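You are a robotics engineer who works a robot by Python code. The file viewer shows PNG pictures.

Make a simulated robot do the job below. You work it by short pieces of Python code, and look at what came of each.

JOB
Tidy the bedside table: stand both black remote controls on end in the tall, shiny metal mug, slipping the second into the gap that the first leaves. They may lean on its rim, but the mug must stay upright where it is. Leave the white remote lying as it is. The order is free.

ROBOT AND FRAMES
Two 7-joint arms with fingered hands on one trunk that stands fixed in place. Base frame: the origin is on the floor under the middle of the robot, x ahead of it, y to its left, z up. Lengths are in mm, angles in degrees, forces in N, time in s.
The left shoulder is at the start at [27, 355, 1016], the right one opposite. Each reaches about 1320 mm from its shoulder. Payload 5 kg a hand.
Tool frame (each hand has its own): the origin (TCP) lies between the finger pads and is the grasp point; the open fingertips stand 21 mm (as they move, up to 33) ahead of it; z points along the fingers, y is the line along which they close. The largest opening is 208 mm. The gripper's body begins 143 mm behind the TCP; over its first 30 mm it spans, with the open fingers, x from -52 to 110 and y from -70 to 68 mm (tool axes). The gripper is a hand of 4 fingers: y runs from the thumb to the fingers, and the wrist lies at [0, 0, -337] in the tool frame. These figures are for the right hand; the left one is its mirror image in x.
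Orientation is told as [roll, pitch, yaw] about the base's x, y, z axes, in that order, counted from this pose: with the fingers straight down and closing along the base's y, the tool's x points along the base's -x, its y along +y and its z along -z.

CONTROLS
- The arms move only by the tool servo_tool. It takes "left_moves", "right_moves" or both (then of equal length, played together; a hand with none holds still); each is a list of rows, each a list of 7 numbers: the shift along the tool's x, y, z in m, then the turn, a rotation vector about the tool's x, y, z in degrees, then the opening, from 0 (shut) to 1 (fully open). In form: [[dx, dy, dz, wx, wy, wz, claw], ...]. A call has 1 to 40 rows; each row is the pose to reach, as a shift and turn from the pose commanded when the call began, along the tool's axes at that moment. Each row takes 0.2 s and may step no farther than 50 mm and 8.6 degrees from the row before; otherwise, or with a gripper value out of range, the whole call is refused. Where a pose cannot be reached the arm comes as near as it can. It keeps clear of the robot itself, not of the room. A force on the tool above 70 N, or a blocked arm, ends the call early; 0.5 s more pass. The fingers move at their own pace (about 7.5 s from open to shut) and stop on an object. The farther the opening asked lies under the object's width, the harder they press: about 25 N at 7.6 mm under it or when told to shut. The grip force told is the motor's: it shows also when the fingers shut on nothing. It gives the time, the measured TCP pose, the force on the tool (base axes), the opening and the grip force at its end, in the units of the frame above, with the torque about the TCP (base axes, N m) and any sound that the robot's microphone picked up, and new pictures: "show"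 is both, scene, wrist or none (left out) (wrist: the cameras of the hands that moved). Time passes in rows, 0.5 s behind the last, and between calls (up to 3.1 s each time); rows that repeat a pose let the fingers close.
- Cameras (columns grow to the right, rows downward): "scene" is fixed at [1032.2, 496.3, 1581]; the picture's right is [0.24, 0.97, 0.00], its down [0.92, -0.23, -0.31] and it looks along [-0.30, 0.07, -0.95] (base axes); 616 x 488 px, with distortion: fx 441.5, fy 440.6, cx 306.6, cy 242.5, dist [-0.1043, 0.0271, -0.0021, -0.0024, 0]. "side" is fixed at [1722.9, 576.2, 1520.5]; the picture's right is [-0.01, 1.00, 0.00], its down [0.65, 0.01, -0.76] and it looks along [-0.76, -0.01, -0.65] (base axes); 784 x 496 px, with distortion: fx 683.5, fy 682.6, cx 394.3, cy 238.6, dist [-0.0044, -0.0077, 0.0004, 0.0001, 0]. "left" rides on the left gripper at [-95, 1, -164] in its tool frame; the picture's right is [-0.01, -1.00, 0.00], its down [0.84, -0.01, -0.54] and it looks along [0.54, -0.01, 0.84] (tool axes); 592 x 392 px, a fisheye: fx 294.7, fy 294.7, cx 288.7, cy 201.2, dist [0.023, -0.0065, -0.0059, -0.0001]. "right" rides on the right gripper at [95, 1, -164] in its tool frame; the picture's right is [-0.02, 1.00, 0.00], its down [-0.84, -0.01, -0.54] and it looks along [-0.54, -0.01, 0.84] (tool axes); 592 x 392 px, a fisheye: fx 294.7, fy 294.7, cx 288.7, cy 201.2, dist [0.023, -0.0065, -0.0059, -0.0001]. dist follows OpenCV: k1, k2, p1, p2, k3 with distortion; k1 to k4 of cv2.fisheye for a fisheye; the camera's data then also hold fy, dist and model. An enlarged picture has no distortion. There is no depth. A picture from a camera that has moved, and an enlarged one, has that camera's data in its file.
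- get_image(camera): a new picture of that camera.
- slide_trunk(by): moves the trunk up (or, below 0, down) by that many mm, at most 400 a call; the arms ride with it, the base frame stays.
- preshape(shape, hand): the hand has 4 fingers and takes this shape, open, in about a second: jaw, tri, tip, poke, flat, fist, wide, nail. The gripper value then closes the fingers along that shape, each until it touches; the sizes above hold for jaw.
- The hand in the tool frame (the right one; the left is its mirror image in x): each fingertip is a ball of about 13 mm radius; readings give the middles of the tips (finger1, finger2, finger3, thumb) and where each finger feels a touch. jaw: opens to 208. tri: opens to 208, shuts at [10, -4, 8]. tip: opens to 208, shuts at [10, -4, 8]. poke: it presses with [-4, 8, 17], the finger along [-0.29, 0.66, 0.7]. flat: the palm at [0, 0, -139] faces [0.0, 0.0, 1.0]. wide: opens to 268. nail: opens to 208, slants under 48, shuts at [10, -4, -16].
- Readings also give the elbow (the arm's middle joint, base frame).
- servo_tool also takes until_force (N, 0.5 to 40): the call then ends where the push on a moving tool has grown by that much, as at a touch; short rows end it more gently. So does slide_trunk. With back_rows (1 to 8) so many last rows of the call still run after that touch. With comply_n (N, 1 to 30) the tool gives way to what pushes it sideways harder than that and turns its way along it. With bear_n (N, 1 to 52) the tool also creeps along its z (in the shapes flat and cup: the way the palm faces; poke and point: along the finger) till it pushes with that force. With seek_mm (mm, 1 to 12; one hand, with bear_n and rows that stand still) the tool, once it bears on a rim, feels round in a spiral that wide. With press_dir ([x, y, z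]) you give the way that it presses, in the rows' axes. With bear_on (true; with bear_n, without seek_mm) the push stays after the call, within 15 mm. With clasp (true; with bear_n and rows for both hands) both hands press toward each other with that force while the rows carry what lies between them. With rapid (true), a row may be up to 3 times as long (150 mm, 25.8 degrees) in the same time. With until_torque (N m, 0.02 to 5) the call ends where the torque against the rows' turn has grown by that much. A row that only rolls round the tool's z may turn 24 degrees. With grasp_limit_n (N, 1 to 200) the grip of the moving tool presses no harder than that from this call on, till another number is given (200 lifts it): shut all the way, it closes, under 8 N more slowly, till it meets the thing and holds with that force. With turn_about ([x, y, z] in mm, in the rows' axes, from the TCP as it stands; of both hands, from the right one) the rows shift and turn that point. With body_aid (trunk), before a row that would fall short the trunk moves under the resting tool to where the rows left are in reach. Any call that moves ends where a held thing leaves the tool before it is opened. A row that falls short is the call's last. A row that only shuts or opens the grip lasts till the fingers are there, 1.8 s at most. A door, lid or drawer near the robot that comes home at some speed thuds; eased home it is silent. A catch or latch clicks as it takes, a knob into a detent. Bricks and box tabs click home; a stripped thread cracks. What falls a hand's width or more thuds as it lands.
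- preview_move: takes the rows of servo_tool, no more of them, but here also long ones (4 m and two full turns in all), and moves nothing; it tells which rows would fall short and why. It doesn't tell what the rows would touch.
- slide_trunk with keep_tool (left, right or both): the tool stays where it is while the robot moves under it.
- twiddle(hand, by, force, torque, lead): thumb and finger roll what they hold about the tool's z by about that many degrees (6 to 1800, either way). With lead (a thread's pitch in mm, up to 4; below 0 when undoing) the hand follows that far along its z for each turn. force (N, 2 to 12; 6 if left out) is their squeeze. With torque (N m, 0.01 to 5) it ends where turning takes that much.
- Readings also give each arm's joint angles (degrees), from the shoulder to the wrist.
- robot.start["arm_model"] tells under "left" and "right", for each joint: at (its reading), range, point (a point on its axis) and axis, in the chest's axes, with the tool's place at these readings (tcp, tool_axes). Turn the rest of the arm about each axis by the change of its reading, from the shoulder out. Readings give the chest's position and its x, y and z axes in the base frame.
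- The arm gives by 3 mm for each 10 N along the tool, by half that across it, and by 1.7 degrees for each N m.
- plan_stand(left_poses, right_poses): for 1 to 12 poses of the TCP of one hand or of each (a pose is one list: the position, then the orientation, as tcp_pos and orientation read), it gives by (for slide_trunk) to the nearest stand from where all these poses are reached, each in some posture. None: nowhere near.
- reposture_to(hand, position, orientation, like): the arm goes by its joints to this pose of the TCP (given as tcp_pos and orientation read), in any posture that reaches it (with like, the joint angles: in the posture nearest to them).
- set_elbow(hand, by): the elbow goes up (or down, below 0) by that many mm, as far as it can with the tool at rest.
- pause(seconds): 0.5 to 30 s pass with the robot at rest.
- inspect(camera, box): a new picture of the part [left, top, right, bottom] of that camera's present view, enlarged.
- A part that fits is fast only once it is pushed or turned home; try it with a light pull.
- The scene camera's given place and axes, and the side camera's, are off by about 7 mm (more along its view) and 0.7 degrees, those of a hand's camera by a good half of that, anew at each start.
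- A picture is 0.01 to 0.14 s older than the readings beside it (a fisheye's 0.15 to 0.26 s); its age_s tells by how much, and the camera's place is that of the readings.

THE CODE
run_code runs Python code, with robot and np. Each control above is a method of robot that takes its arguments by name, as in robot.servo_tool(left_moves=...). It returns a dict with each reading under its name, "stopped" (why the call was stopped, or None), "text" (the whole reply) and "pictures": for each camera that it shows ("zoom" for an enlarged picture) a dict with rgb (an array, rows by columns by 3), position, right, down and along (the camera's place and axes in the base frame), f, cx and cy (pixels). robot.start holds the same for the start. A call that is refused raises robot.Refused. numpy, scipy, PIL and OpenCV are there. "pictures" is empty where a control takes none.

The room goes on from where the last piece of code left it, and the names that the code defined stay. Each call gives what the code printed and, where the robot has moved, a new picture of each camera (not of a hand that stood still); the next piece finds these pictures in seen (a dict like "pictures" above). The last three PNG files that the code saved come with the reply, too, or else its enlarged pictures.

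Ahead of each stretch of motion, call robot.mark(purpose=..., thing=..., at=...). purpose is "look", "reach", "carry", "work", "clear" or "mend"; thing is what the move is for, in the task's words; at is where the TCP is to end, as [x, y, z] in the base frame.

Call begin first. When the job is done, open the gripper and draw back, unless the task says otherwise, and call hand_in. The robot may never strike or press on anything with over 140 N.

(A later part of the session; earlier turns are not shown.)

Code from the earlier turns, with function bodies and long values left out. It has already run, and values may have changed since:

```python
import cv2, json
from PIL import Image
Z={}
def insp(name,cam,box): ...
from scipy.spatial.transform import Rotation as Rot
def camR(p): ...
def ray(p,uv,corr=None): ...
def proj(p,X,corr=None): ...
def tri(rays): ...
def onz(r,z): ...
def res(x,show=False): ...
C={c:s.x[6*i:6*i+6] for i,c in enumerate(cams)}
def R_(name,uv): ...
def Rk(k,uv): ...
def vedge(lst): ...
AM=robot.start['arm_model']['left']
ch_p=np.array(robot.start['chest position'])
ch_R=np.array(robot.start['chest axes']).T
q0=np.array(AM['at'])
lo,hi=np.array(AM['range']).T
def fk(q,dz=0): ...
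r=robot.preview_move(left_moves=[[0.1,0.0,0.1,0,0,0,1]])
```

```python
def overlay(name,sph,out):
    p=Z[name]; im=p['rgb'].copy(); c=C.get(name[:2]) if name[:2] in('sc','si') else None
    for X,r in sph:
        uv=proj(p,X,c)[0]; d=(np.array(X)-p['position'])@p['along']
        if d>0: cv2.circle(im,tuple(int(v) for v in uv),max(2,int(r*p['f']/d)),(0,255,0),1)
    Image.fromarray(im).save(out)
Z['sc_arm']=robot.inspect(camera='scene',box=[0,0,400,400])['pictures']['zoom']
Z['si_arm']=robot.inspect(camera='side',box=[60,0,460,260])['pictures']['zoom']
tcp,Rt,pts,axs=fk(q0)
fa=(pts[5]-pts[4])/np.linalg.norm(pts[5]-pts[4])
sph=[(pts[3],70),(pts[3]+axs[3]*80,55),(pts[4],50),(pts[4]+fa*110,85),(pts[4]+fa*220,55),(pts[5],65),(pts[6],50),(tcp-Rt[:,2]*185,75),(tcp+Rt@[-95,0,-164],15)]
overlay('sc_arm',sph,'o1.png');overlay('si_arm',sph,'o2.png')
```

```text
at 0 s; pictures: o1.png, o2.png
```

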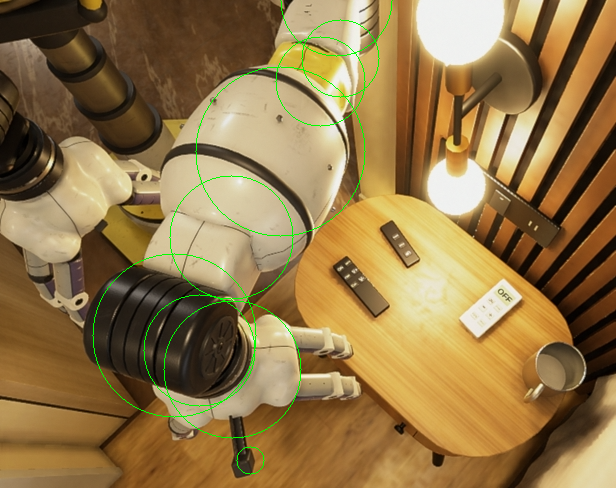

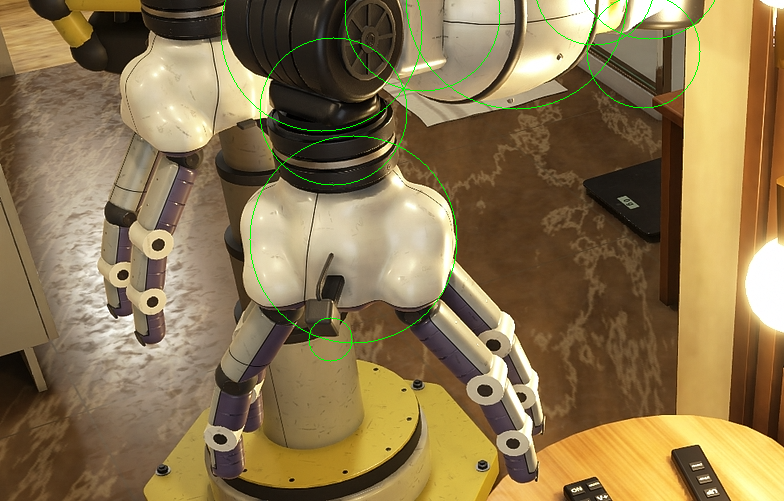

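```python
np.set_printoptions(precision=0)
wn=np.array([0.562,-0.827,0]);wt=np.array([0.827,0.562,0]);ez=np.array([0,0,1.])
def rv(a,ang):
    K=np.array([[0,-a[2],a[1]],[a[2],0,-a[0]],[-a[1],a[0],0]]);return np.eye(3)+np.sin(ang)*K+(1-np.cos(ang))*K@K
def mkfk(side):
    A=robot.start['arm_model'][side];PP=np.array(A['point']);AX=np.array(A['axis']);AX/=np.linalg.norm(AX,axis=1)[:,None];qq=np.array(A['at']);T=np.array(A['tcp']);TA=np.array(A['tool_axes']).T
    u,_,vt=np.linalg.svd(TA);TA=u@vt
    def f(q,dz=0):
        R=np.eye(3);t=np.zeros(3);pts=[];axs=[]
        for i in range(7):
            p=PP[i];a=AX[i];pts.append(R@p+t);axs.append(R@a)
            Ri=rv(a,np.radians(q[i]-qq[i]));t=t+R@(p-Ri@p);R=R@Ri
        off=ch_p+[0,0,dz]
        return ch_R@(R@T+t)+off, ch_R@R@TA, np.array(pts)@ch_R.T+off, np.array(axs)@ch_R.T
    return f
u_,_,vt_=np.linalg.svd(ch_R);ch_R=u_@vt_
fk=mkfk('left');fkr=mkfk('right');qr0=np.array(robot.start['arm_model']['right']['at'])
def spheres(F,sx=-1,fing=False):
    tcp,Rt,pts,axs=F
    fa=(pts[5]-pts[4])/np.linalg.norm(pts[5]-pts[4])
    S=[(pts[1]+(pts[3]-pts[1])*k,80) for k in (0.3,0.5,0.75)]+[(pts[3],80),((pts[3]+pts[4])/2,60),(pts[4],55),(pts[4]+fa*80,75),(pts[4]+fa*135,88),(pts[4]+fa*220,60),(pts[5],68),(pts[6],52),(tcp-Rt[:,2]*185,80),(tcp+Rt@[95*sx,0,-164],22),(tcp-Rt[:,2]*110,65)]
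    if fing: S+=[(tcp+Rt@[x,y,z],20) for x in(-29,29) for y,z in((117,5),(-117,5),(100,-65),(-100,-65))]
    return np.array([s[0] for s in S]),np.array([s[1] for s in S])
def envd(X):
    n=X@wn;t=X@wt
    slat=np.hypot(np.maximum(n+320,0),np.maximum(675-t,0)); cream=np.hypot(np.maximum(n+390,0),np.maximum(480-t,0))
    lamp=np.linalg.norm(X-np.c_[np.full(len(X),637),np.full(len(X),700),np.clip(X[:,2],846,1180)],axis=1)-52
    tab=np.sqrt(np.maximum(n-90,0)**2+np.maximum(np.abs(t-1000)-330,0)**2+np.maximum(X[:,2]-550,0)**2)
    bed=np.hypot(np.maximum(1340-t,0),np.maximum(X[:,2]-660,0))
    col=np.hypot(X[:,0],X[:,1])-120
    return np.array([slat,cream,lamp,tab,bed,col])
def clear(q,dz=0,qr=None,fing=False):
    X,r=spheres(fk(q,dz),fing=fing); d=(envd(X)-r).min(1)
    Xr,rr=spheres(fkr(qr0 if qr is None else qr,dz),1,True)
    dr=(np.linalg.norm(X[:,None]-Xr[None],axis=2)-r[:,None]-rr[None]).min()
    return np.r_[d,dr]
def jac(F):
    tcp,Rt,pts,axs=F
    return np.r_[np.cross(axs,tcp-pts).T/1000,axs.T]
def ik(p,R,q,dz=0,it=60,clip=True):
    q=np.array(q,float)
    for i in range(it):
        F=fk(q,dz);e=np.r_[(p-F[0])/1000,Rot.from_matrix(R@F[1].T).as_rotvec()]
        if np.linalg.norm(e)<1e-4: return q,True
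        J=jac(F);dq=np.degrees(J.T@np.linalg.solve(J@J.T+1e-4*np.eye(6),e))
        q=q+dq*min(1,20/np.abs(dq).max())
        if clip:q=np.clip(q,lo+1,hi-1)
    return q,False
def Rpick(az,a,flip=False):
    # az: azimuth from gripped end to free end; a: tilt from vertical
    u=np.array([np.cos(np.radians(az)),np.sin(np.radians(az)),0]);z=np.sin(np.radians(a))*u-np.cos(np.radians(a))*ez
    y=np.cross(ez,u)*(-1 if flip else 1);return np.c_[np.cross(y,z),y,z]
def Rplace(haz,a,flip=False): return Rpick(haz,a-90,flip)
rng=np.random.default_rng(0)
def sols(p,R,dz,n=60):
    out=[]
    for i in range(n):
        q,ok=ik(np.array(p,float),R,rng.uniform(lo,hi),dz,40)
        if ok:
            c=clear(q,dz);out.append((min(c[0],c[1],c[2],c[5]),q,c))
    out.sort(key=lambda s:-s[0]);return out
def show(o,dz,k=3):
    for s,q,c in o[:k]: print('   q',q,'el',fk(q,dz)[2][3],'cl',c)
print('start',clear(q0))
import time;t0=time.time()
for dz in (0,200):
  for a in (35,50):
    print('dz',dz,'a',a,'small');show(sols([553,611,563],Rpick(19.3,a),dz),dz)
    print('dz',dz,'a',a,'tv');show(sols([620,496,563],Rpick(25.8,a),dz),dz)
    for h in (255,280):
        print('dz',dz,'a',a,'place',h);show(sols([944,843,675],Rplace(h,a),dz),dz)
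print(time.time()-t0)
```

```text
start [ 51.  77.  67. 369. 434. 248. 126.]
dz 0 a 35 small
   q [109. -20. 135. 137. 148.  64. 151.] el [ 500.  204. 1136.] cl [ 18.  78.  92.  38. 535. 153.  12.]
   q [   6.   -4.   32.  137.    3. -105.   77.] el [100. 342. 511.] cl [ 18.  66.  92.  38. 535. 155. 243.]
   q [114. -15. 140. 137. -31. -59. -37.] el [ 499.  250. 1182.] cl [ 18.  78.  92.  38. 535. 165.  15.]
dz 0 a 35 tv
   q [   6.    5.    5.  133.   -8. -105.  107.] el [104. 406. 514.] cl [152. 121. 159.  38. 546. 174. 100.]
   q [   9.   -9.   13.  133.  -17. -102.   91.] el [124. 280. 521.] cl [163. 189. 159.  38. 546. 106. 100.]
   q [ 10. -16.  17. 133. -21. -99.  84.] el [137. 224. 536.] cl [163. 211. 159.  38. 546.  63. 100.]
dz 0 a 35 place 255
   q [  81.  -14.   89.   60. -121.  -39.  -40.] el [522. 266. 927.] cl [147. 184. 138. 119. 107. 172. -54.]
   q [ 75. -14.  77.  60.  72.  45. 136.] el [513. 272. 883.] cl [147. 182. 134. 119. 107. 173. -49.]
   q [  94.  -11.  116.   60. -161.  -30.  -21.] el [ 533.  288. 1025.] cl [147. 177. 131. 119. 107. 180.  -6.]
dz 0 a 35 place 280
dz 0 a 50 small
   q [-11.   2.  27. 140.  10. -79.  90.] el [-55. 388. 514.] cl [ 10.  28. 136.  19. 556. 165. 263.]
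   q [ -7.  -6.  31. 140.   9. -80.  80.] el [-18. 320. 509.] cl [ 10.  55. 136.  19. 556. 120. 263.]
   q [ 98. -22. 136. 140.  -9. -81. -34.] el [ 509.  188. 1042.] cl [ 10.  61. 136.  19. 556. 150. -21.]
dz 0 a 50 tv
   q [ -1. -22.  16. 137. -19. -75.  84.] el [ 40. 174. 539.] cl [159. 216. 191.  19. 567. -21. 130.]
   q [ -1. -22.  16. 137. 161.  75. -96.] el [ 40. 174. 539.] cl [159. 216. 191.  19. 567. -21. 130.]
   q [ -1. -22.  16. 137. 161.  75. -96.] el [ 40. 174. 539.] cl [159. 216. 191.  19. 567. -21. 130.]
dz 0 a 50 place 255
   q [ 83.  -8.  82.  53.  78.  56. 127.] el [531. 325. 942.] cl [135. 166.  92. 144. 106. 189. -13.]
   q [ 73.  -5.  61.  53. -82. -66. -54.] el [517. 347. 875.] cl [135. 159.  80. 144. 106. 193.  -5.]
   q [ 67.   0.  45.  53. -66. -74. -51.] el [502. 383. 831.] cl [135. 149.  62. 144. 106. 201.  29.]
dz 0 a 50 place 280
dz 200 a 35 small
   q [ -4. -11.  34. 121.   4. -77.  73.] el [  5. 277. 713.] cl [ 18.  71.  92.  38. 535.  77. 310.]
   q [ 88. -16. 142. 121. -14. -64. -34.] el [ 520.  236. 1161.] cl [ 18.  78.  92.  38. 535. 164. -44.]
   q [ -5. -10.  33. 121.   4. -76.  74.] el [ -0. 285. 712.] cl [ 18.  68.  92.  38. 535.  85. 310.]
dz 200 a 35 tv
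   q [ -4.  -9.  14. 118. -13. -75.  98.] el [ 11. 281. 712.] cl [163. 166. 159.  38. 546.  81. 195.]
   q [ -2. -15.  18. 118. -15. -74.  91.] el [ 26. 231. 721.] cl [163. 188. 159.  38. 546.  32. 195.]
   q [  93.   47. -146.  118.   20.  -63. -136.] el [ 389.  715. 1196.] cl [-80. -63. 113.  38. 546. 283. 193.]
dz 200 a 35 place 255
   q [ 72.  -6.  98.  42.  38.  35. 166.] el [ 506.  334. 1041.] cl [147. 163. 111. 119. 107. 188.  -9.]
   q [ 64.  -6.  75.  42.  66.  42. 158.] el [484. 338. 989.] cl [147. 163. 106. 119. 107. 187.  23.]
   q [ 64.  -6.  74.  42.  67.  42. 158.] el [482. 338. 986.] cl [147. 163. 105. 119. 108. 187.  25.]
dz 200 a 35 place 280
dz 200 a 50 small
   q [-24.   9.  16. 121.   4. -49. 104.] el [-154.  444.  747.] cl [ 10.  19. 136.  19. 556. 183. 364.]
   q [-18.  -5.  26. 121.  10. -51.  83.] el [-115.  326.  727.] cl [ 10.  56. 136.  19. 556. 143. 364.]
   q [ -8. -21.  40. 121.  15. -55.  59.] el [-27. 198. 734.] cl [ 10.  61. 136.  19. 556.  -0. 364.]
dz 200 a 50 tv
   q [-14.  13.  -6. 118. 159.  61. -47.] el [-74. 469. 729.] cl [159.  88. 192.  19. 567. 190. 253.]
   q [-13.  20. -11. 118. 160.  64. -39.] el [-61. 524. 743.] cl [159.  59. 192.  19. 567. 206. 253.]
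   q [-13.  21. -11. 118. 160.  64. -39.] el [-60. 528. 744.] cl [159.  57. 192.  19. 567. 207. 253.]
dz 200 a 50 place 255
   q [ 77.  -1. 100.  39.  58.  43. 145.] el [ 518.  379. 1080.] cl [135. 150.  71. 144. 106. 202.  17.]
   q [  76.   -2.   98.   39. -119.  -44.  -36.] el [ 517.  379. 1075.] cl [135. 150.  71. 144. 106. 202.  16.]
   q [ 71.  -2.  82.  39.  78.  49. 141.] el [ 506.  379. 1040.] cl [135. 150.  68. 144. 106. 200.  22.]
dz 200 a 50 place 280
12.745505809783936
at 0 s; pictures: none, as the robot has not moved
```

```python
np.set_printoptions(precision=1)
robot.mark(purpose='reach',thing='large black remote control',at=[620,496,563])
r=robot.preshape(shape='tip',hand='left'); print(r['text'])
print([onz(R_('scene',uv),0)[:2] for uv in [(108,333),(90,345),(62,370),(80,393),(0,475)]])
print([onz(R_('side',uv),0)[:2] for uv in [(90,432),(72,440),(30,462),(80,203),(310,337)]])
print([onz(R_('left',uv),0)[:2] for uv in [(440,122),(467,105),(462,80),(282,207)]])
print([onz(R_('right',uv),0)[:2] for uv in [(186,6),(146,8),(146,35),(0,68)]])
insp('si_hand','side',[140,40,380,270]);
```

```text
clock: 0.9
left_tcp_pos: [902.9, 354.3, 855.5]
left_orientation: [0.0, 0.0, 0.0]
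left_ft_force: [0.1, 0.1, -0.5]
left_ft_torque: [0.0, 0.01, 0.03]
left_finger_gap: 208.0
left_gripper_force: 0.2
left_shape: tip
left_fingertips: [[-28.8, 117.0, 7.9], [28.8, 117.0, 7.7], [29.3, -117.2, 8.3], [-29.1, -116.7, 8.3]]
left_joint angles: [101.2, 27.7, -86.1, 58.0, -87.2, 101.5, -59.1]
left_elbow: [489.0, 561.0, 1096.0]
right_tcp_pos: [648.3, 187.3, 854.0]
right_orientation: [0.0, 0.0, 41.8]
right_ft_force: [-0.3, -0.1, 0.5]
right_ft_torque: [0.01, 0.02, 0.0]
right_finger_gap: 207.9
right_gripper_force: 0.0
right_shape: jaw
right_fingertips: [[28.8, 116.6, 8.6], [-28.8, 115.3, 8.7], [-29.5, -116.0, 8.7], [29.1, -117.2, 7.9]]
right_joint angles: [123.1, -9.3, -111.9, 70.6, -50.8, 78.3, 117.5]
right_elbow: [457.7, -238.7, 1263.6]
trunk travel left (down, up): [-395.0, 226.0]
chest position: [6.7, 0.1, 1017.6]
chest axes: [[0.9996, 0.0, -0.0281], [0.0, 1.0, 0.0], [0.0281, 0.0, 0.9996]]
[array([ 697.5, -155.5]), array([ 726.2, -225.6]), array([ 792.8, -336.2]), array([ 885.6, -279.1]), array([1100.8, -587.2])]
[array([ 696.1, -207.4]), array([ 721.1, -244.7]), array([ 786.8, -324.9]), array([-280.5, -595.9]), array([352.8, 323.3])]
[array([ 710.8, -218.8]), array([ 792.9, -327.1]), array([ 887.3, -282.7]), array([312.8, 388.8])]
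[array([ 720.4, -207.1]), array([ 805. , -330.2]), array([ 884.3, -271.5]), array([1409.6, -945.8])]
si_hand {'position': array([1722.9,  576.2, 1520.5]), 'right': array([-0.,  1.,  0.]), 'down': array([ 0.6,  0. , -0.8]), 'along': array([-0.8, -0. , -0.6]), 'f': 1484.8, 'cx': 684.1, 'cy': 432.8, 'age_s': 0.041, 'rgb': (501, 784, 3)}
at 1 s; pictures: scene, side, si_hand.png
```

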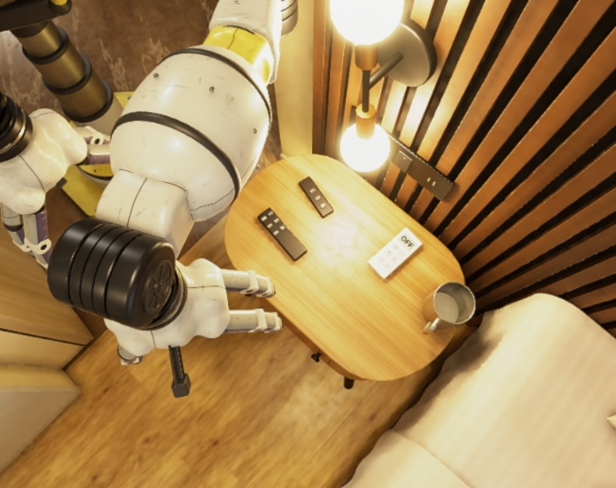

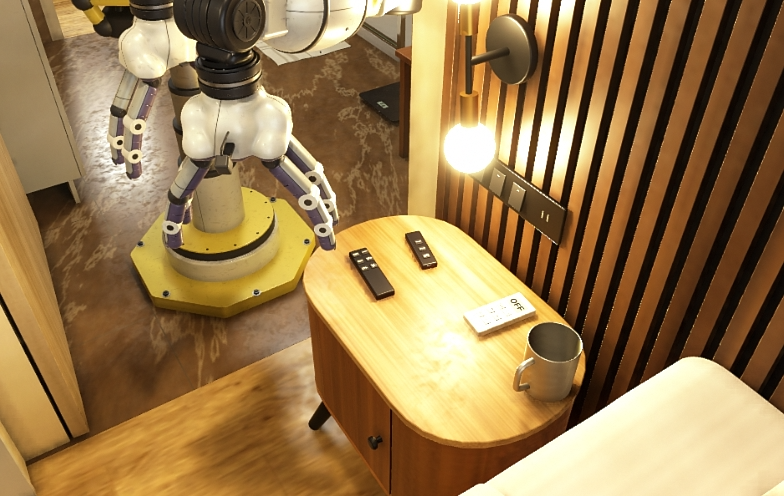

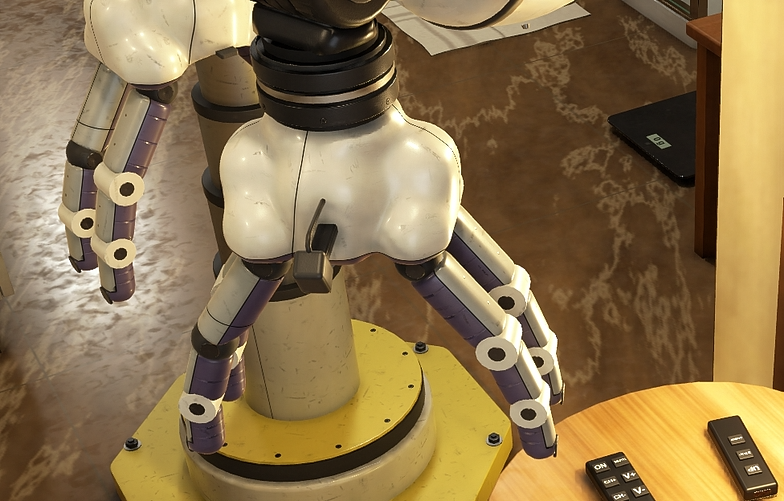

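```python
R0=np.diag([-1.,1,-1])
def o2R(o): return Rot.from_euler('xyz',o,degrees=True).as_matrix()@R0
def R2o(R): return Rot.from_matrix(R@R0.T).as_euler('xyz',degrees=True)
ST=dict(r)
def upd(r):
    ST.update({k:v for k,v in r.items() if k!='pictures'})
    ks=[k for k in r if k.startswith('left_') ]
    print('stopped:',r['stopped'],'clock',r.get('clock'))
    for k in ks: print(' ',k,r[k])
    for k in r:
        if not k.startswith(('left_','right_')) and k not in('text','pictures','stopped','clock','chest axes'): print(' ',k,r[k])
def pose(h='left'): return np.array(ST[h+'_tcp_pos']),o2R(ST[h+'_orientation'])
def rows_of(poses,p0,Rs,g):
    out=[]
    for i,(p,R) in enumerate(poses):
        gi=g[i] if hasattr(g,'__len__') else g
        out.append([float(v) for v in np.r_[Rs.T@(p-p0)/1000,np.degrees(Rot.from_matrix(Rs.T@R).as_rotvec()),gi]])
    return out
def ease(n): s=np.arange(1,n+1)/n; return s*s*(3-2*s)
def ikr(p,R,q):
    q=np.array(q,float)
    for i in range(30):
        F=fkr(q);e=np.r_[(p-F[0])/1000,Rot.from_matrix(R@F[1].T).as_rotvec()]
        J=jac(F);q=q+np.degrees(J.T@np.linalg.solve(J@J.T+1e-4*np.eye(6),e))
    return q
pr,Rr=pose('right');tgt=np.array([520,50,880.])
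q=qr0.copy()
for s in np.linspace(0,1,5):
    q=ikr(pr+(tgt-pr)*s,Rr,q);X,rr=spheres(fkr(q),1,True)
    d=np.hypot(np.maximum(520-X@wn,0),np.maximum(np.abs(X@wt-425)-65,0))-rr
    print(q,fkr(q)[2][3],d.min())
rr_rows=rows_of([(pr+(tgt-pr)*s,Rr) for s in ease(12)],pr,Rr,1.0)
print(robot.preview_move(right_moves=rr_rows)['text'])
```

```text
[ 123.    -9.4 -112.    70.6  -50.9   78.2  117.7] [ 458.3 -238.3 1264.4] 47.221977666286676
[ 125.8   -4.6 -111.6   80.   -50.9   75.9  121. ] [ 452.2 -279.8 1289.7] 42.99774798528381
[ 128.4   -0.2 -111.3   88.3  -50.8   74.   123.9] [ 442.8 -318.6 1311.3] 40.294818930019346
[ 130.9    4.  -111.    96.   -50.8   72.5  126.4] [ 430.7 -355.8 1329.9] 46.34106187857924
[ 133.2    8.  -110.7  103.   -50.6   71.3  128.6] [ 416.3 -392.  1345.7] 45.56978890725645
every row is in reach
right fingertips at the last pose, as now bent (base frame): [[421.0, 116.0, 872.0], [465.0, 155.0, 872.0], [620.0, -18.0, 872.0], [577.0, -58.0, 873.0]]
at 1 s; pictures: scene, side
```

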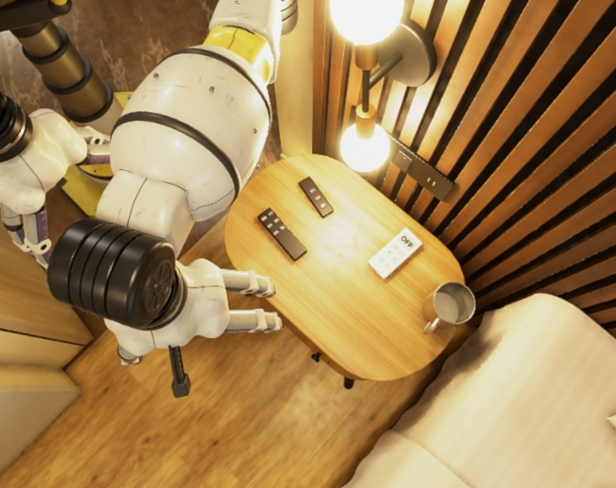

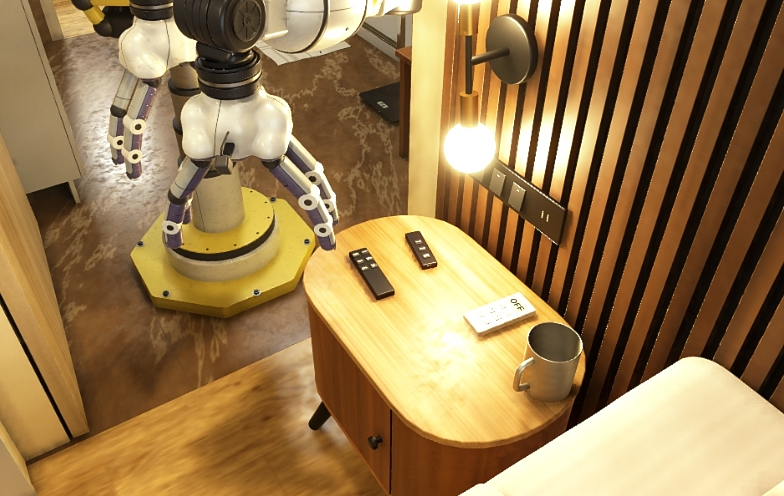

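```python
tgt=np.array([490,70,880.])
ps=[(pr+(tgt-pr)*s,Rot.from_euler('z',30*s,degrees=True).as_matrix()@Rr) for s in ease(14)]
q=qr0.copy()
for p,R in ps: q=ikr(p,R,q)
print('min-norm prediction',q,fkr(q)[2][3])
robot.mark(purpose='clear',thing="right hand, out of the left arm's way",at=tgt.tolist())
r=robot.servo_tool(right_moves=rows_of(ps,pr,Rr,1.0),left_moves=[[0,0,0,0,0,0,0.32]]*14)
upd(r);print(r['right_joint angles'],r['right_elbow'],r['right_tcp_pos'],r['right_ft_force'])
```

```text
min-norm prediction [ 129.6    7.5 -104.8  104.4  -54.4   74.3  105. ] [ 434.3 -386.3 1323.6]
stopped: stopped in row 5 (right hand): the arm was blocked (forearm on something outside); the commanded pose is now the measured one clock 2.2
  left_tcp_pos [902.9, 354.8, 856.2]
  left_orientation [0.0, 0.0, 0.0]
  left_ft_force [0.3, 0.0, 0.5]
  left_ft_torque [0.01, -0.06, 0.0]
  left_finger_gap 136.2
  left_gripper_force 0.1
  left_shape tip
  left_fingertips [[-29.3, 74.9, 8.9], [29.2, 75.0, 10.3], [28.9, -74.2, 9.6], [-29.5, -84.1, 9.4]]
  left_joint angles [101.2, 27.7, -86.1, 58.0, -87.2, 101.6, -59.1]
  left_elbow [489.0, 561.7, 1096.4]
  left joints allow a turn about the tool's z of [110.0, -230.0]
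  right joints allow a turn about the tool's z of [60.0, -290.0]
  the right forearm leant on something, up to 31 N 
  trunk travel left (down, up) [-395.0, 226.0]
  chest position [6.6, 0.1, 1017.6]
  stops so far 1
  stopped in row 5 (right hand) the arm was blocked (forearm on something outside); the commanded pose is now the measured one
[124.5, -6.9, -111.2, 76.0, -51.8, 76.7, 116.7] [455.4, -260.7, 1278.1] [629.9, 173.7, 857.9] [0.3, -0.1, 0.9]
at 3 s; pictures: scene, right, left, side
```

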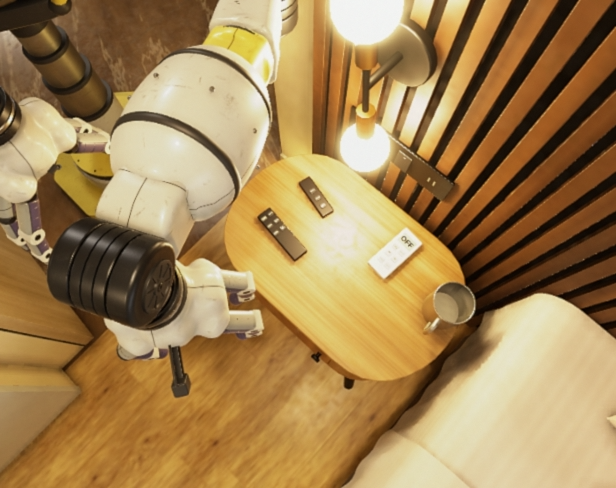

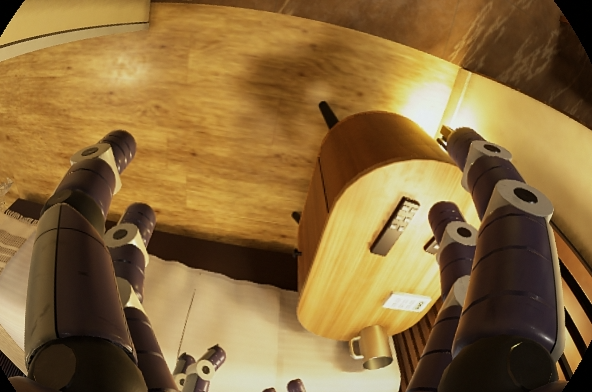

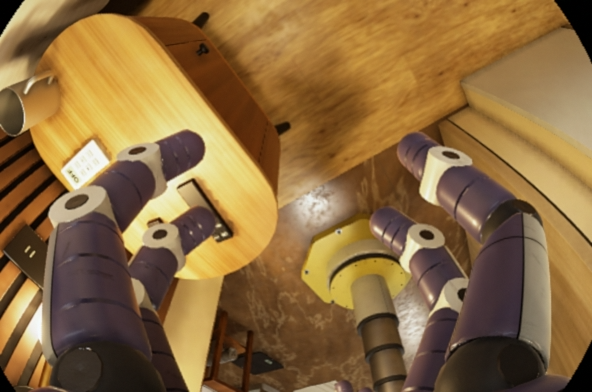

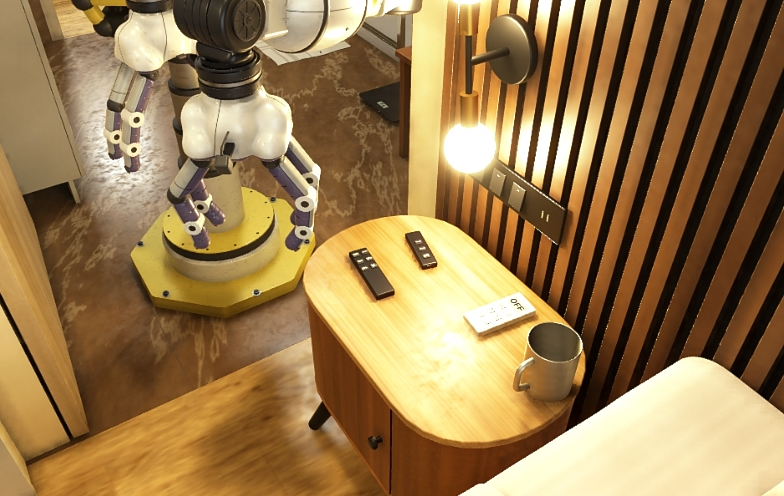

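```python
print(r['text'])
insp('le_door','left',[400,90,592,392])
insp('sc_door','scene',[0,130,200,400])
insp('si_door','side',[0,0,260,496])
rr_=robot.get_image(camera='left');print(rr_['text'])
```

```text
clock: 2.2
left_tcp_pos: [902.9, 354.8, 856.2]
left_orientation: [0.0, 0.0, 0.0]
left_ft_force: [0.3, 0.0, 0.5]
left_ft_torque: [0.01, -0.06, 0.0]
left_finger_gap: 136.2
left_gripper_force: 0.1
left_shape: tip
left_fingertips: [[-29.3, 74.9, 8.9], [29.2, 75.0, 10.3], [28.9, -74.2, 9.6], [-29.5, -84.1, 9.4]]
left_joint angles: [101.2, 27.7, -86.1, 58.0, -87.2, 101.6, -59.1]
left_elbow: [489.0, 561.7, 1096.4]
right_tcp_pos: [629.9, 173.7, 857.9]
right_orientation: [-0.4, -0.6, 45.4]
right_ft_force: [0.3, -0.1, 0.9]
right_ft_torque: [-0.03, -0.04, 0.02]
right_finger_gap: 207.9
right_gripper_force: 0.1
right_shape: jaw
right_fingertips: [[28.8, 116.6, 8.6], [-28.8, 115.3, 8.7], [-29.5, -116.0, 8.7], [29.1, -117.2, 7.9]]
right_joint angles: [124.5, -6.9, -111.2, 76.0, -51.8, 76.7, 116.7]
right_elbow: [455.4, -260.7, 1278.1]
left joints allow a turn about the tool's z of: [110.0, -230.0]
right joints allow a turn about the tool's z of: [60.0, -290.0]
the right forearm leant on something, up to 31 N
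trunk travel left (down, up): [-395.0, 226.0]
chest position: [6.6, 0.1, 1017.6]
chest axes: [[0.9996, -0.0001, -0.028], [0.0001, 1.0, 0.0], [0.028, 0.0, 0.9996]]
stops so far: 1
stopped in row 5 (right hand): the arm was blocked (forearm on something outside); the commanded pose is now the measured one
le_door {'position': array([ 998. ,  355. , 1017.9]), 'right': array([ 0., -1.,  0.]), 'down': array([-0.8, -0. ,  0.5]), 'along': array([-0.5, -0. , -0.8]), 'f': 211.5, 'cx': 138.4, 'cy': 138.4, 'age_s': 0.194, 'rgb': (592, 592, 3)}
sc_door {'position': array([1032.2,  496.3, 1581. ]), 'right': array([0.2, 1. , 0. ]), 'down': array([ 0.9, -0.2, -0.3]), 'along': array([-0.3,  0.1, -1. ]), 'f': 753.2, 'cx': 581.3, 'cy': 201.0, 'age_s': 0.029, 'rgb': (488, 616, 3)}
si_door {'position': array([1722.9,  576.2, 1520.5]), 'right': array([-0.,  1.,  0.]), 'down': array([ 0.6,  0. , -0.8]), 'along': array([-0.8, -0. , -0.6]), 'f': 687.2, 'cx': 410.7, 'cy': 241.2, 'age_s': 0.043, 'rgb': (501, 784, 3)}
taken
at 3 s; pictures: le_door.png, sc_door.png, si_door.png
```

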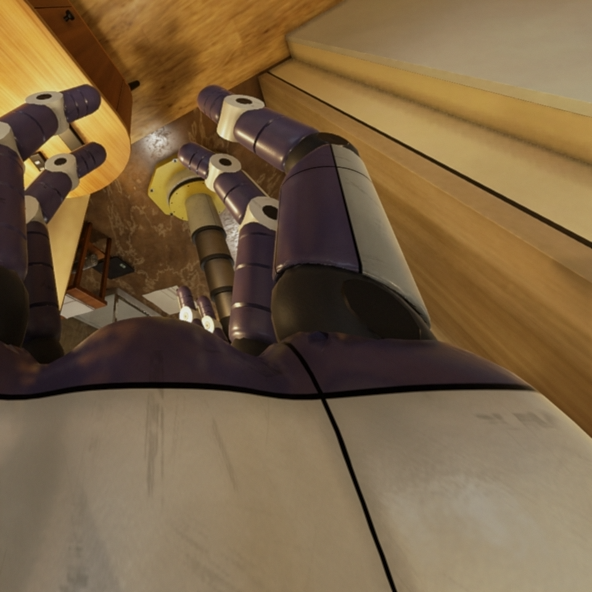

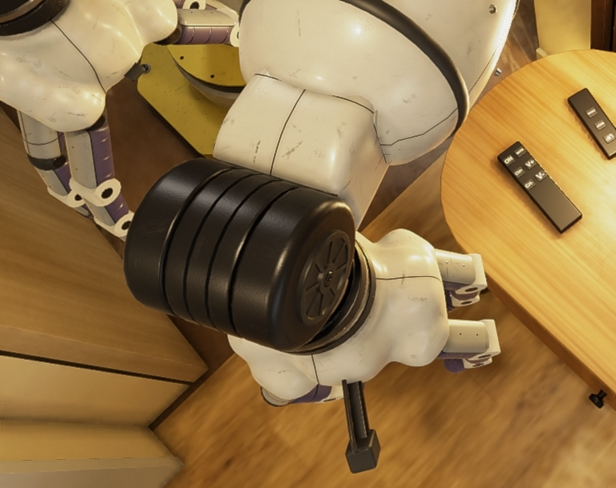

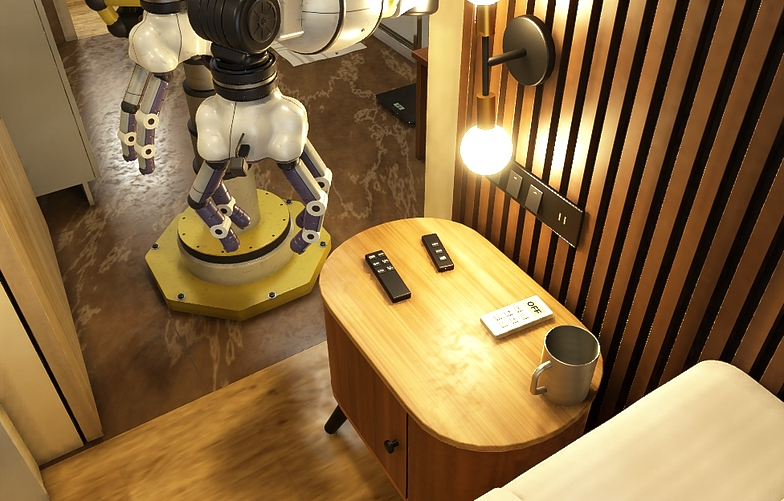

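```python
def nt(X): return np.array([X@wn,X@wt,X[2]])
for nm,l in {'sc_door':[(208,372),(165,315),(0,110),(192,384),(150,428),(183,466)],'si_door':[(103,437),(85,447),(40,467)],'le_door':[(259,77),(268,72),(290,57),(286,36),(268,107)]}.items():
    print(nm,[nt(onz(R_(nm,uv),0))[:2] for uv in l])
x,e=vedge([('si_door',(103,435)),('si_door',(0,120)),('sc_door',(208,372)),('le_door',(259,77))]);print(nt(np.r_[x,0]),e)
x,e=vedge([('si_door',(85,445)),('si_door',(0,280)),('sc_door',(192,384)),('sc_door',(0,353)),('le_door',(268,72)),('le_door',(590,244))]);print(nt(np.r_[x,0]),e)
qr=np.array(ST['right_joint angles']);F=fkr(qr);X,rr=spheres(F,1,True)
for a,b in zip(X,rr): print(nt(a),b)
print(nt(F[3][3]*100))
insp('si_top','side',[0,0,200,130]);insp('si_el','side',[330,0,450,70]);insp('sc_el','scene',[180,0,320,100]);
```

```text
sc_door [array([573.3, 468. ]), array([559.5, 309.1]), array([ 520.3, -348. ]), array([610.5, 462.8]), array([721.3, 468.7]), array([722. , 574.8])]
si_door [array([566., 460.]), array([611.7, 465.7]), array([718. , 464.7])]
le_door [array([573.4, 456.6]), array([616. , 456.8]), array([718.5, 470. ]), array([724.6, 570.7]), array([565. , 273.9])]
[529.9 541.4   0. ] [-29.5  27.    1.    1.9]
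[612.1 464.3   0. ] [ 2.2 -2.1  2.2  0.8  0.6 -3.7]
[ 357.3  -55.1 1095.4] 80
[ 389.7   26.6 1147.6] 80
[ 430.2  128.6 1212.9] 80
[ 470.6  230.7 1278.2] 80
[ 435.4  299.6 1272.7] 60
[ 400.3  368.4 1267.3] 55
[ 352.4  430.  1249.4] 75
[ 319.6  472.3 1237.2] 88
[ 268.8  537.8 1218.2] 60
[ 209.   614.7 1195.9] 68
[ 209.3  615.4 1140.9] 52
[ 209.7  616.5 1043.8] 80
[ 228.4  523.6 1021.8] 22
[210.  617.4 968.8] 65
[ 90.1 624.4 853.4] 20
[319.5 670.1 854.9] 20
[106.5 626.9 923.5] 20
[302.6 665.9 924.8] 20
[101.4 567.5 852.8] 20
[330.9 613.2 854.3] 20
[117.8 570.  922.9] 20
[313.9 609.1 924.1] 20
[-60.2 -24.7  75.9]
si_top {'position': array([1722.9,  576.2, 1520.5]), 'right': array([-0.,  1.,  0.]), 'down': array([ 0.6,  0. , -0.8]), 'along': array([-0.8, -0. , -0.6]), 'f': 2611.5, 'cx': 1519.8, 'cy': 917.0, 'age_s': 0.043, 'rgb': (501, 784, 3)}
si_el {'position': array([1722.9,  576.2, 1520.5]), 'right': array([-0.,  1.,  0.]), 'down': array([ 0.6,  0. , -0.8]), 'along': array([-0.8, -0. , -0.6]), 'f': 4460.3, 'cx': 420.0, 'cy': 1582.2, 'age_s': 0.043, 'rgb': (501, 784, 3)}
sc_el {'position': array([1032.2,  496.3, 1581. ]), 'right': array([0.2, 1. , 0. ]), 'down': array([ 0.9, -0.2, -0.3]), 'along': array([-0.3,  0.1, -1. ]), 'f': 1877.8, 'cx': 555.9, 'cy': 1084.7, 'age_s': 0.029, 'rgb': (488, 616, 3)}
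at 3 s; pictures: si_top.png, si_el.png, sc_el.png
```

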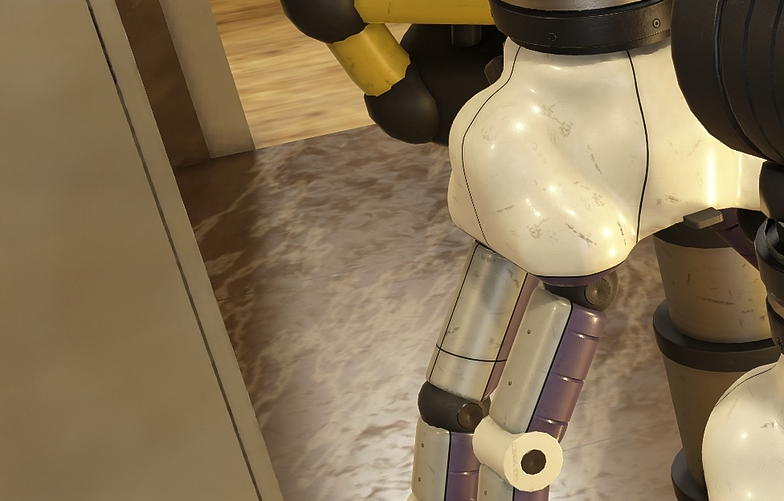

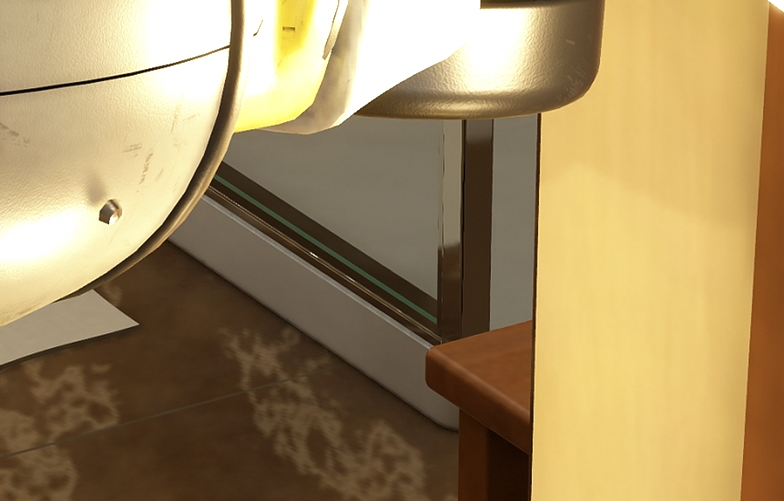

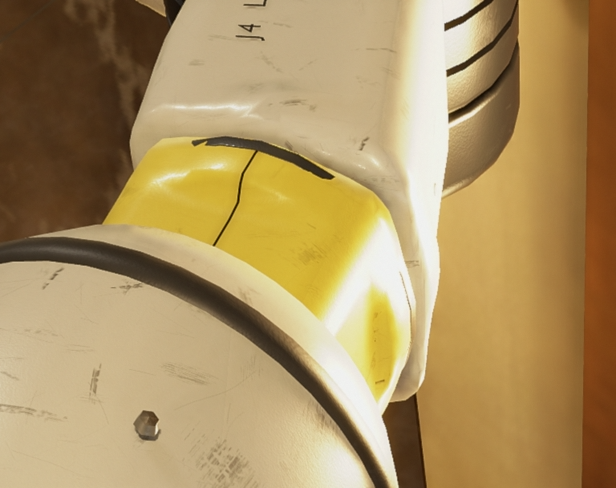

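```python
np.set_printoptions(precision=0)
a0=robot.start['pictures']['side']['rgb'].astype(int);a1=robot.get_image(camera='side')['pictures']['side']['rgb'].astype(int)
Image.fromarray(np.clip(np.abs(a0-a1)*3,0,255).astype('uint8')).save('diff.png')
def spheres(F,sx=-1,fing=False):
    tcp,Rt,pts,axs=F
    fa=(pts[5]-pts[4])/np.linalg.norm(pts[5]-pts[4])
    S=[(pts[1]+(pts[3]-pts[1])*k,85) for k in (0.3,0.5,0.75)]+[(pts[3]+axs[3]*35,68),(pts[3]-axs[3]*35,68),((pts[3]+pts[4])/2,65),(pts[4],58),(pts[4]+fa*80,75),(pts[4]+fa*135,90),(pts[4]+fa*220,60),(pts[5]+axs[5]*18,56),(pts[5]-axs[5]*18,56),(pts[6],52),(tcp+Rt@[0,20,-185],68),(tcp+Rt@[0,-20,-185],68),(tcp+Rt@[95*sx,0,-170],25)]
    S+=[(tcp+Rt@[x,y,z],20) for x in(-29,29) for y,z in(((117,5),(-117,5),(100,-65),(-100,-65)) if fing else ((75,-70),(-75,-70)))]
    return np.array([s[0] for s in S]),np.array([s[1] for s in S])
def envd(X):
    n=X@wn;t=X@wt
    slat=np.hypot(np.maximum(n+320,0),np.maximum(675-t,0)); cream=np.hypot(np.maximum(n+390,0),np.maximum(480-t,0))
    lamp=np.linalg.norm(X-np.c_[np.full(len(X),637),np.full(len(X),700),np.clip(X[:,2],846,1180)],axis=1)-52
    tab=np.sqrt(np.maximum(n-90,0)**2+np.maximum(np.abs(t-1010)-320,0)**2+np.maximum(X[:,2]-550,0)**2)
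    bed=np.hypot(np.maximum(1340-t,0),np.maximum(X[:,2]-660,0))
    col=np.hypot(X[:,0],X[:,1])-120
    door=np.minimum(np.hypot(np.maximum(540+0.06*np.minimum(t,470)-n,0),np.maximum(t-475,0)),715-n)
    return np.array([slat,cream,lamp,tab,bed,col,door])
def Rp(az,a=0): return Rpick(az,a,True)
def Rm(h,lean=0): return Rpick(h,-90+lean,True)
PIN=np.array([29,0,12.])
def sols(p,R,dz,n=50):
    out=[]
    for i in range(n):
        q,ok=ik(np.array(p,float),R,rng.uniform(lo,hi),dz,40)
        if ok:
            c=clear(q,dz);out.append((min(c[0],c[1],c[2],c[3],c[5])+min(15,np.minimum(q-lo,hi-q).min())*2,q,c))
    out.sort(key=lambda s:-s[0]);return out
print('slat cream lamp tab bed col door right')
for dz in (0,120,210):
    for nm,p,R in [('small near',[553,611,563],Rp(19.3)),('tv near',[618,495,563],Rp(25.8)),('tv far',[728,549,563],Rp(205.8)),('place far250',[955,873,688],Rm(250,10)),('place near250',[935,817,678],Rm(250,-5))]:
        print(dz,nm);show(sols(np.array(p)-R@PIN,R,dz),dz,4)
```

```text
slat cream lamp tab bed col door right
0 small near
   q [129.  -3. 146. 118.  64.  32.  28.] el [ 451.  347. 1302.] cl [ 18.  88.  30.  75. 500. 180. 510. 107.]
   q [ 111.   80. -125.  118.   86.  -75.  -33.] el [ 146.  852. 1037.] cl [-90. -85.  23.  75. 500. 303. 728. 221.]
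   q [  24.   73.  -26.  118. -105.   95.  144.] el [119. 839. 880.] cl [-90. -85.  23.  75. 500. 298. 728. 221.]
   q [ 55.  81. -63. 118.  81. -85. -34.] el [130. 853. 962.] cl [-90. -85.  23.  75. 500. 303. 728. 221.]
0 tv near
   q [-46. 137.  17. 115. 107. -43. -19.] el [ 334.  693. 1247.] cl [-65. -68.  43.  75. 517. 267. 596. 106.]
   q [ 68.  66. -74. 115.  79. -89. -16.] el [250. 807. 930.] cl [-65. -85.  45.  75. 517. 295. 596. 106.]
   q [ 51.  62. -53. 115.  74. -97. -18.] el [240. 793. 862.] cl [-65. -85.  51.  75. 517. 290. 596. 106.]
   q [ 116.   61. -133.  115.   92.  -66.  -14.] el [ 287.  786. 1105.] cl [-68. -85.  36.  75. 517. 291. 596. 106.]
0 tv far
   q [  60.  -19.   55.   87.  123.  109. -117.] el [458. 219. 780.] cl [181. 194.  56.  75. 293. 146. 403. -25.]
   q [ 102.  -22.  117.   87. -102.  -67.   55.] el [ 508.  199. 1087.] cl [181. 199.  57.  75. 293. 148. 369. -40.]
   q [ 118.   -7.  146.   87.   49.   47. -113.] el [ 495.  310. 1216.] cl [181. 166.  56.  75. 293. 175. 460.  34.]
   q [  55.  -15.   47.   87.  131.  114. -113.] el [444. 248. 743.] cl [181. 185.  56.  75. 293. 152. 432.  11.]
0 place far250
   q [ 53.  -8.  44.  64.  81.  41. -29.] el [441. 308. 721.] cl [ 95. 165. 132. 104.  72. 168. 483.  59.]
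   q [ 50.  -4.  35.  64.  90.  46. -30.] el [426. 340. 699.] cl [ 95. 159. 122.  94.  72. 175. 515.  96.]
   q [  98.   -8.  137.   64.  108.  -36. -128.] el [ 535.  312. 1044.] cl [ 95. 165. 122. 132.  72. 181. 453.  -3.]
   q [ 87. -15. 113.  64. -38.  25.  37.] el [525. 256. 964.] cl [ 95. 165. 133. 132.  72. 165. 418. -57.]
0 place near250
   q [  84.  -18.  122.   64.  116.  -45. -119.] el [515. 230. 934.] cl [137. 190. 150.  62. 110. 157. 396. -48.]
   q [  82.  -19.  117.   64.  122.  -42. -121.] el [509. 220. 916.] cl [137. 193. 150.  61. 110. 153. 393. -52.]
   q [ 80. -20. 113.  64. -54.  41.  58.] el [505. 215. 903.] cl [137. 194. 150.  61. 110. 151. 392. -62.]
   q [ 77. -21. 107.  64. -47.  38.  55.] el [497. 207. 883.] cl [137. 197. 150.  60. 110. 148. 393. -71.]
120 small near
   q [ 11.  63. -19. 114.  62. -93. -41.] el [100. 805. 905.] cl [-90. -75.  24.  75. 500. 288. 728. 232.]
   q [  80.   77. -104.  114.   77.  -68.  -32.] el [ 167.  845. 1099.] cl [-90. -85.  23.  75. 500. 302. 728. 234.]
   q [ 17.  69. -30. 114.  66. -87. -38.] el [112. 825. 954.] cl [-90. -78.  23.  75. 500. 294. 728. 233.]
   q [ 28.  74. -44. 114.  70. -81. -36.] el [126. 837. 997.] cl [-90. -85.  23.  75. 500. 298. 728. 233.]
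120 tv near
   q [ 59.  63. -77. 110.  71. -80. -17.] el [ 251.  795. 1004.] cl [-65. -85.  48.  75. 517. 291. 596. 111.]
   q [ 46.  61. -60. 110.  67. -87. -20.] el [232. 785. 952.] cl [-58. -85.  56.  75. 517. 287. 596. 110.]
   q [ 32.  54. -40. 110.  60. -96. -25.] el [209. 756. 878.] cl [-54. -85.  70.  75. 517. 278. 596. 109.]
   q [ 64.  64. -83. 110.  72. -78. -17.] el [ 257.  797. 1021.] cl [-65. -85.  45.  75. 517. 292. 596. 111.]
120 tv far
   q [  47.  -13.   45.   82.  -40. -107.   73.] el [402. 268. 801.] cl [181. 181.  55.  75. 293. 152. 469.  77.]
   q [  96.  -18.  124.   82. -100.  -58.   56.] el [ 522.  231. 1155.] cl [181. 189.  56.  75. 293. 158. 390. -24.]
   q [  44.   -9.   38.   82.  -33. -110.   77.] el [387. 296. 780.] cl [181. 173.  55.  75. 293. 159. 498.  94.]
   q [ 107.   -7.  146.   82.   56.   43. -116.] el [ 525.  317. 1244.] cl [181. 163.  56.  75. 293. 181. 457.  17.]
120 place far250
   q [ 83.  -7. 128.  53. -58.  36.  50.] el [ 528.  319. 1042.] cl [ 95. 163. 120. 132.  72. 182. 468. -20.]
   q [ 84.  -7. 129.  53. -59.  37.  51.] el [ 528.  322. 1045.] cl [ 95. 162. 119. 132.  72. 183. 470. -17.]
   q [ 48.  -4.  40.  53.  75.  43. -11.] el [417. 346. 807.] cl [ 95. 157. 105. 132.  72. 176. 526. 111.]
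   q [ 48.  -4.  40.  53.  75.  43. -11.] el [417. 346. 807.] cl [ 95. 157. 105. 132.  72. 176. 526. 111.]
120 place near250
   q [42. -5. 33. 49. 54. 50. 13.] el [378. 335. 767.] cl [137. 162. 150.  53. 110. 168. 533. 164.]
   q [41. -4. 32. 49. 55. 51. 13.] el [376. 339. 765.] cl [137. 161. 150.  53. 110. 169. 538. 168.]
   q [39.  0. 21. 49. 68. 55. 10.] el [365. 370. 754.] cl [137. 145. 150.  53. 110. 177. 555. 196.]
   q [ 39.  17. -18.  49. 106.  73.   9.] el [352. 490. 766.] cl [ 57.  80. 111.  53. 110. 210. 601. 231.]
210 small near
   q [ 28. -18.  52. 108. 147. 108.  51.] el [267. 225. 795.] cl [ 18.  88.  37.  75. 500. 120. 500. 195.]
   q [ 104.   -4.  146.  108.  -85.  -34. -170.] el [ 532.  337. 1303.] cl [ 18.  88.  26.  75. 500. 188. 473.  15.]
   q [   2.   38.   -1.  108. -140.  104.  121.] el [ 67. 672. 828.] cl [-63. -65.  27.  75. 500. 247. 728. 258.]
   q [   2.   31.    5.  108. -148.  109.  114.] el [ 70. 619. 791.] cl [-51. -58.  28.  75. 500. 231. 728. 257.]
210 tv near
   q [103. -19. 146. 105.  92.  37.  35.] el [ 513.  210. 1289.] cl [155. 196. 104.  75. 517. 151. 369. -29.]
   q [ 19.  43. -27. 105.  46. -98. -34.] el [171. 693. 871.] cl [-31. -68.  97.  75. 517. 257. 596. 153.]
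   q [ 19.  43. -26. 105.  46. -98. -35.] el [170. 690. 869.] cl [-29. -68.  97.  75. 517. 256. 596. 153.]
   q [ 18.  42. -26. 105.  46. -99. -35.] el [169. 687. 865.] cl [-28. -68.  97.  75. 517. 255. 596. 153.]
210 tv far
   q [  40.   -9.   40.   76.  -31. -101.   79.] el [367. 299. 850.] cl [181. 173.  55.  75. 293. 157. 511. 136.]
   q [  40.   -9.   40.   76.  -31. -102.   79.] el [367. 300. 850.] cl [181. 173.  55.  75. 293. 157. 512. 137.]
   q [  44.  -13.   49.   76.  141.   98. -106.] el [386. 269. 874.] cl [181. 182.  55.  75. 293. 151. 478. 120.]
   q [ 89. -15. 125.  76. -97. -54.  57.] el [ 525.  250. 1182.] cl [181. 184.  56.  75. 293. 164. 407. -50.]
210 place far250
   q [  71.   -4.  116.   38.  143.  -39. -138.] el [ 498.  349. 1030.] cl [ 95. 154. 108. 132.  72. 186. 514.  20.]
   q [ 71.  -4. 117.  39. -39.  39.  43.] el [ 499.  350. 1032.] cl [ 95. 154. 107. 132.  72. 187. 514.  20.]
   q [ 67.  -6. 105.  39. -22.  37.  36.] el [ 488.  340. 1008.] cl [ 95. 157. 110. 132.  72. 183. 517.  19.]
   q [  73.   -3.  122.   38.  135.  -40. -135.] el [ 503.  356. 1042.] cl [ 95. 152. 105. 132.  72. 189. 515.  22.]
210 place near250
   q [ 64.  -3. 123.  27. -55.  61.  52.] el [468. 361. 970.] cl [137. 151. 141.  59. 110. 186. 535.  66.]
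   q [  64.   -3.  123.   27.  125.  -61. -128.] el [468. 361. 970.] cl [137. 151. 140.  59. 110. 186. 535.  66.]
   q [ 63.  -4. 118.  27. -49.  60.  51.] el [465. 357. 965.] cl [137. 152. 143.  59. 110. 184. 535.  65.]
   q [ 62.  -4. 115.  27. -47.  59.  51.] el [464. 355. 962.] cl [137. 153. 144.  59. 110. 184. 534.  65.]
at 3 s; pictures: diff.png
```

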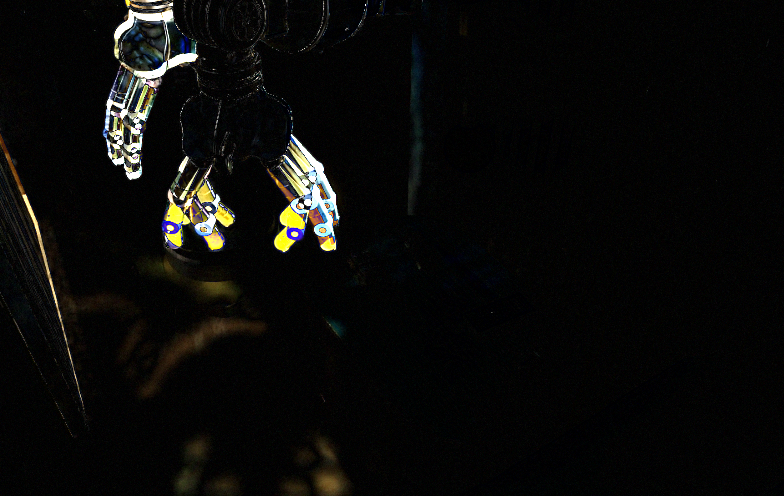

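```python
np.set_printoptions(precision=1)
pr,Rr=pose('right');tgt=np.array([654,192,853.]);Rt_=o2R([0,0,45])
from scipy.spatial.transform import Slerp
def slerp(Ra,Rb,s): return Ra@Rot.from_rotvec(s*Rot.from_matrix(Ra.T@Rb).as_rotvec()).as_matrix()
ps=[(pr+(tgt-pr)*s,slerp(Rr,Rt_,s)) for s in ease(7)]
q=np.array(ST['right_joint angles'])
for p,R in ps: q=ikr(p,R,q)
print(nt(fkr(q)[2][3]))
robot.mark(purpose='mend',thing="right arm, off the door",at=tgt.tolist())
r=robot.servo_tool(right_moves=rows_of(ps,pr,Rr,1.0),left_moves=[[0,0,0,0,0,0,0.32]]*7)
upd(r);print(r['right_joint angles'],r['right_elbow'],r['right_tcp_pos'],r['right_ft_force'])
qr0=np.array(r['right_joint angles'])
insp('si_hand','side',[140,90,340,270]);
a1=robot.get_image(camera='side')['pictures']['side']['rgb'].astype(int)
Image.fromarray(np.hstack([a0[100:450,:120],a1[100:450,:120]]).astype('uint8')).resize((720,1050)).save('door.png')
```

```text
[ 451.5  249.9 1257.8]
stopped: None clock 5.0
  left_tcp_pos [903.0, 355.1, 856.0]
  left_orientation [0.0, 0.0, 0.0]
  left_ft_force [-0.3, -0.7, -0.3]
  left_ft_torque [-0.03, 0.07, -0.01]
  left_finger_gap 66.0
  left_gripper_force 0.1
  left_shape tip
  left_fingertips [[-28.6, 46.3, 9.4], [29.6, 46.4, 8.8], [29.1, -45.9, 9.5], [-29.0, -45.5, 9.3]]
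  left_joint angles [101.2, 27.7, -86.1, 58.0, -87.2, 101.5, -59.1]
  left_elbow [489.0, 561.7, 1096.4]
  left joints allow a turn about the tool's z of [110.0, -230.0]
  right joints allow a turn about the tool's z of [50.0, -290.0]
  trunk travel left (down, up) [-395.0, 226.0]
  chest position [6.8, 0.2, 1017.6]
  stops so far 1
[122.0, -10.2, -111.5, 68.3, -51.3, 79.6, 113.8] [461.6, -230.8, 1253.1] [654.2, 192.0, 852.0] [0.8, 0.3, -0.3]
si_hand {'position': array([1722.9,  576.2, 1520.5]), 'right': array([-0.,  1.,  0.]), 'down': array([ 0.6,  0. , -0.8]), 'along': array([-0.8, -0. , -0.6]), 'f': 1898.0, 'cx': 820.9, 'cy': 413.8, 'age_s': 0.026, 'rgb': (501, 784, 3)}
at 5 s; pictures: scene, right, left, side, si_hand.png, door.png
```

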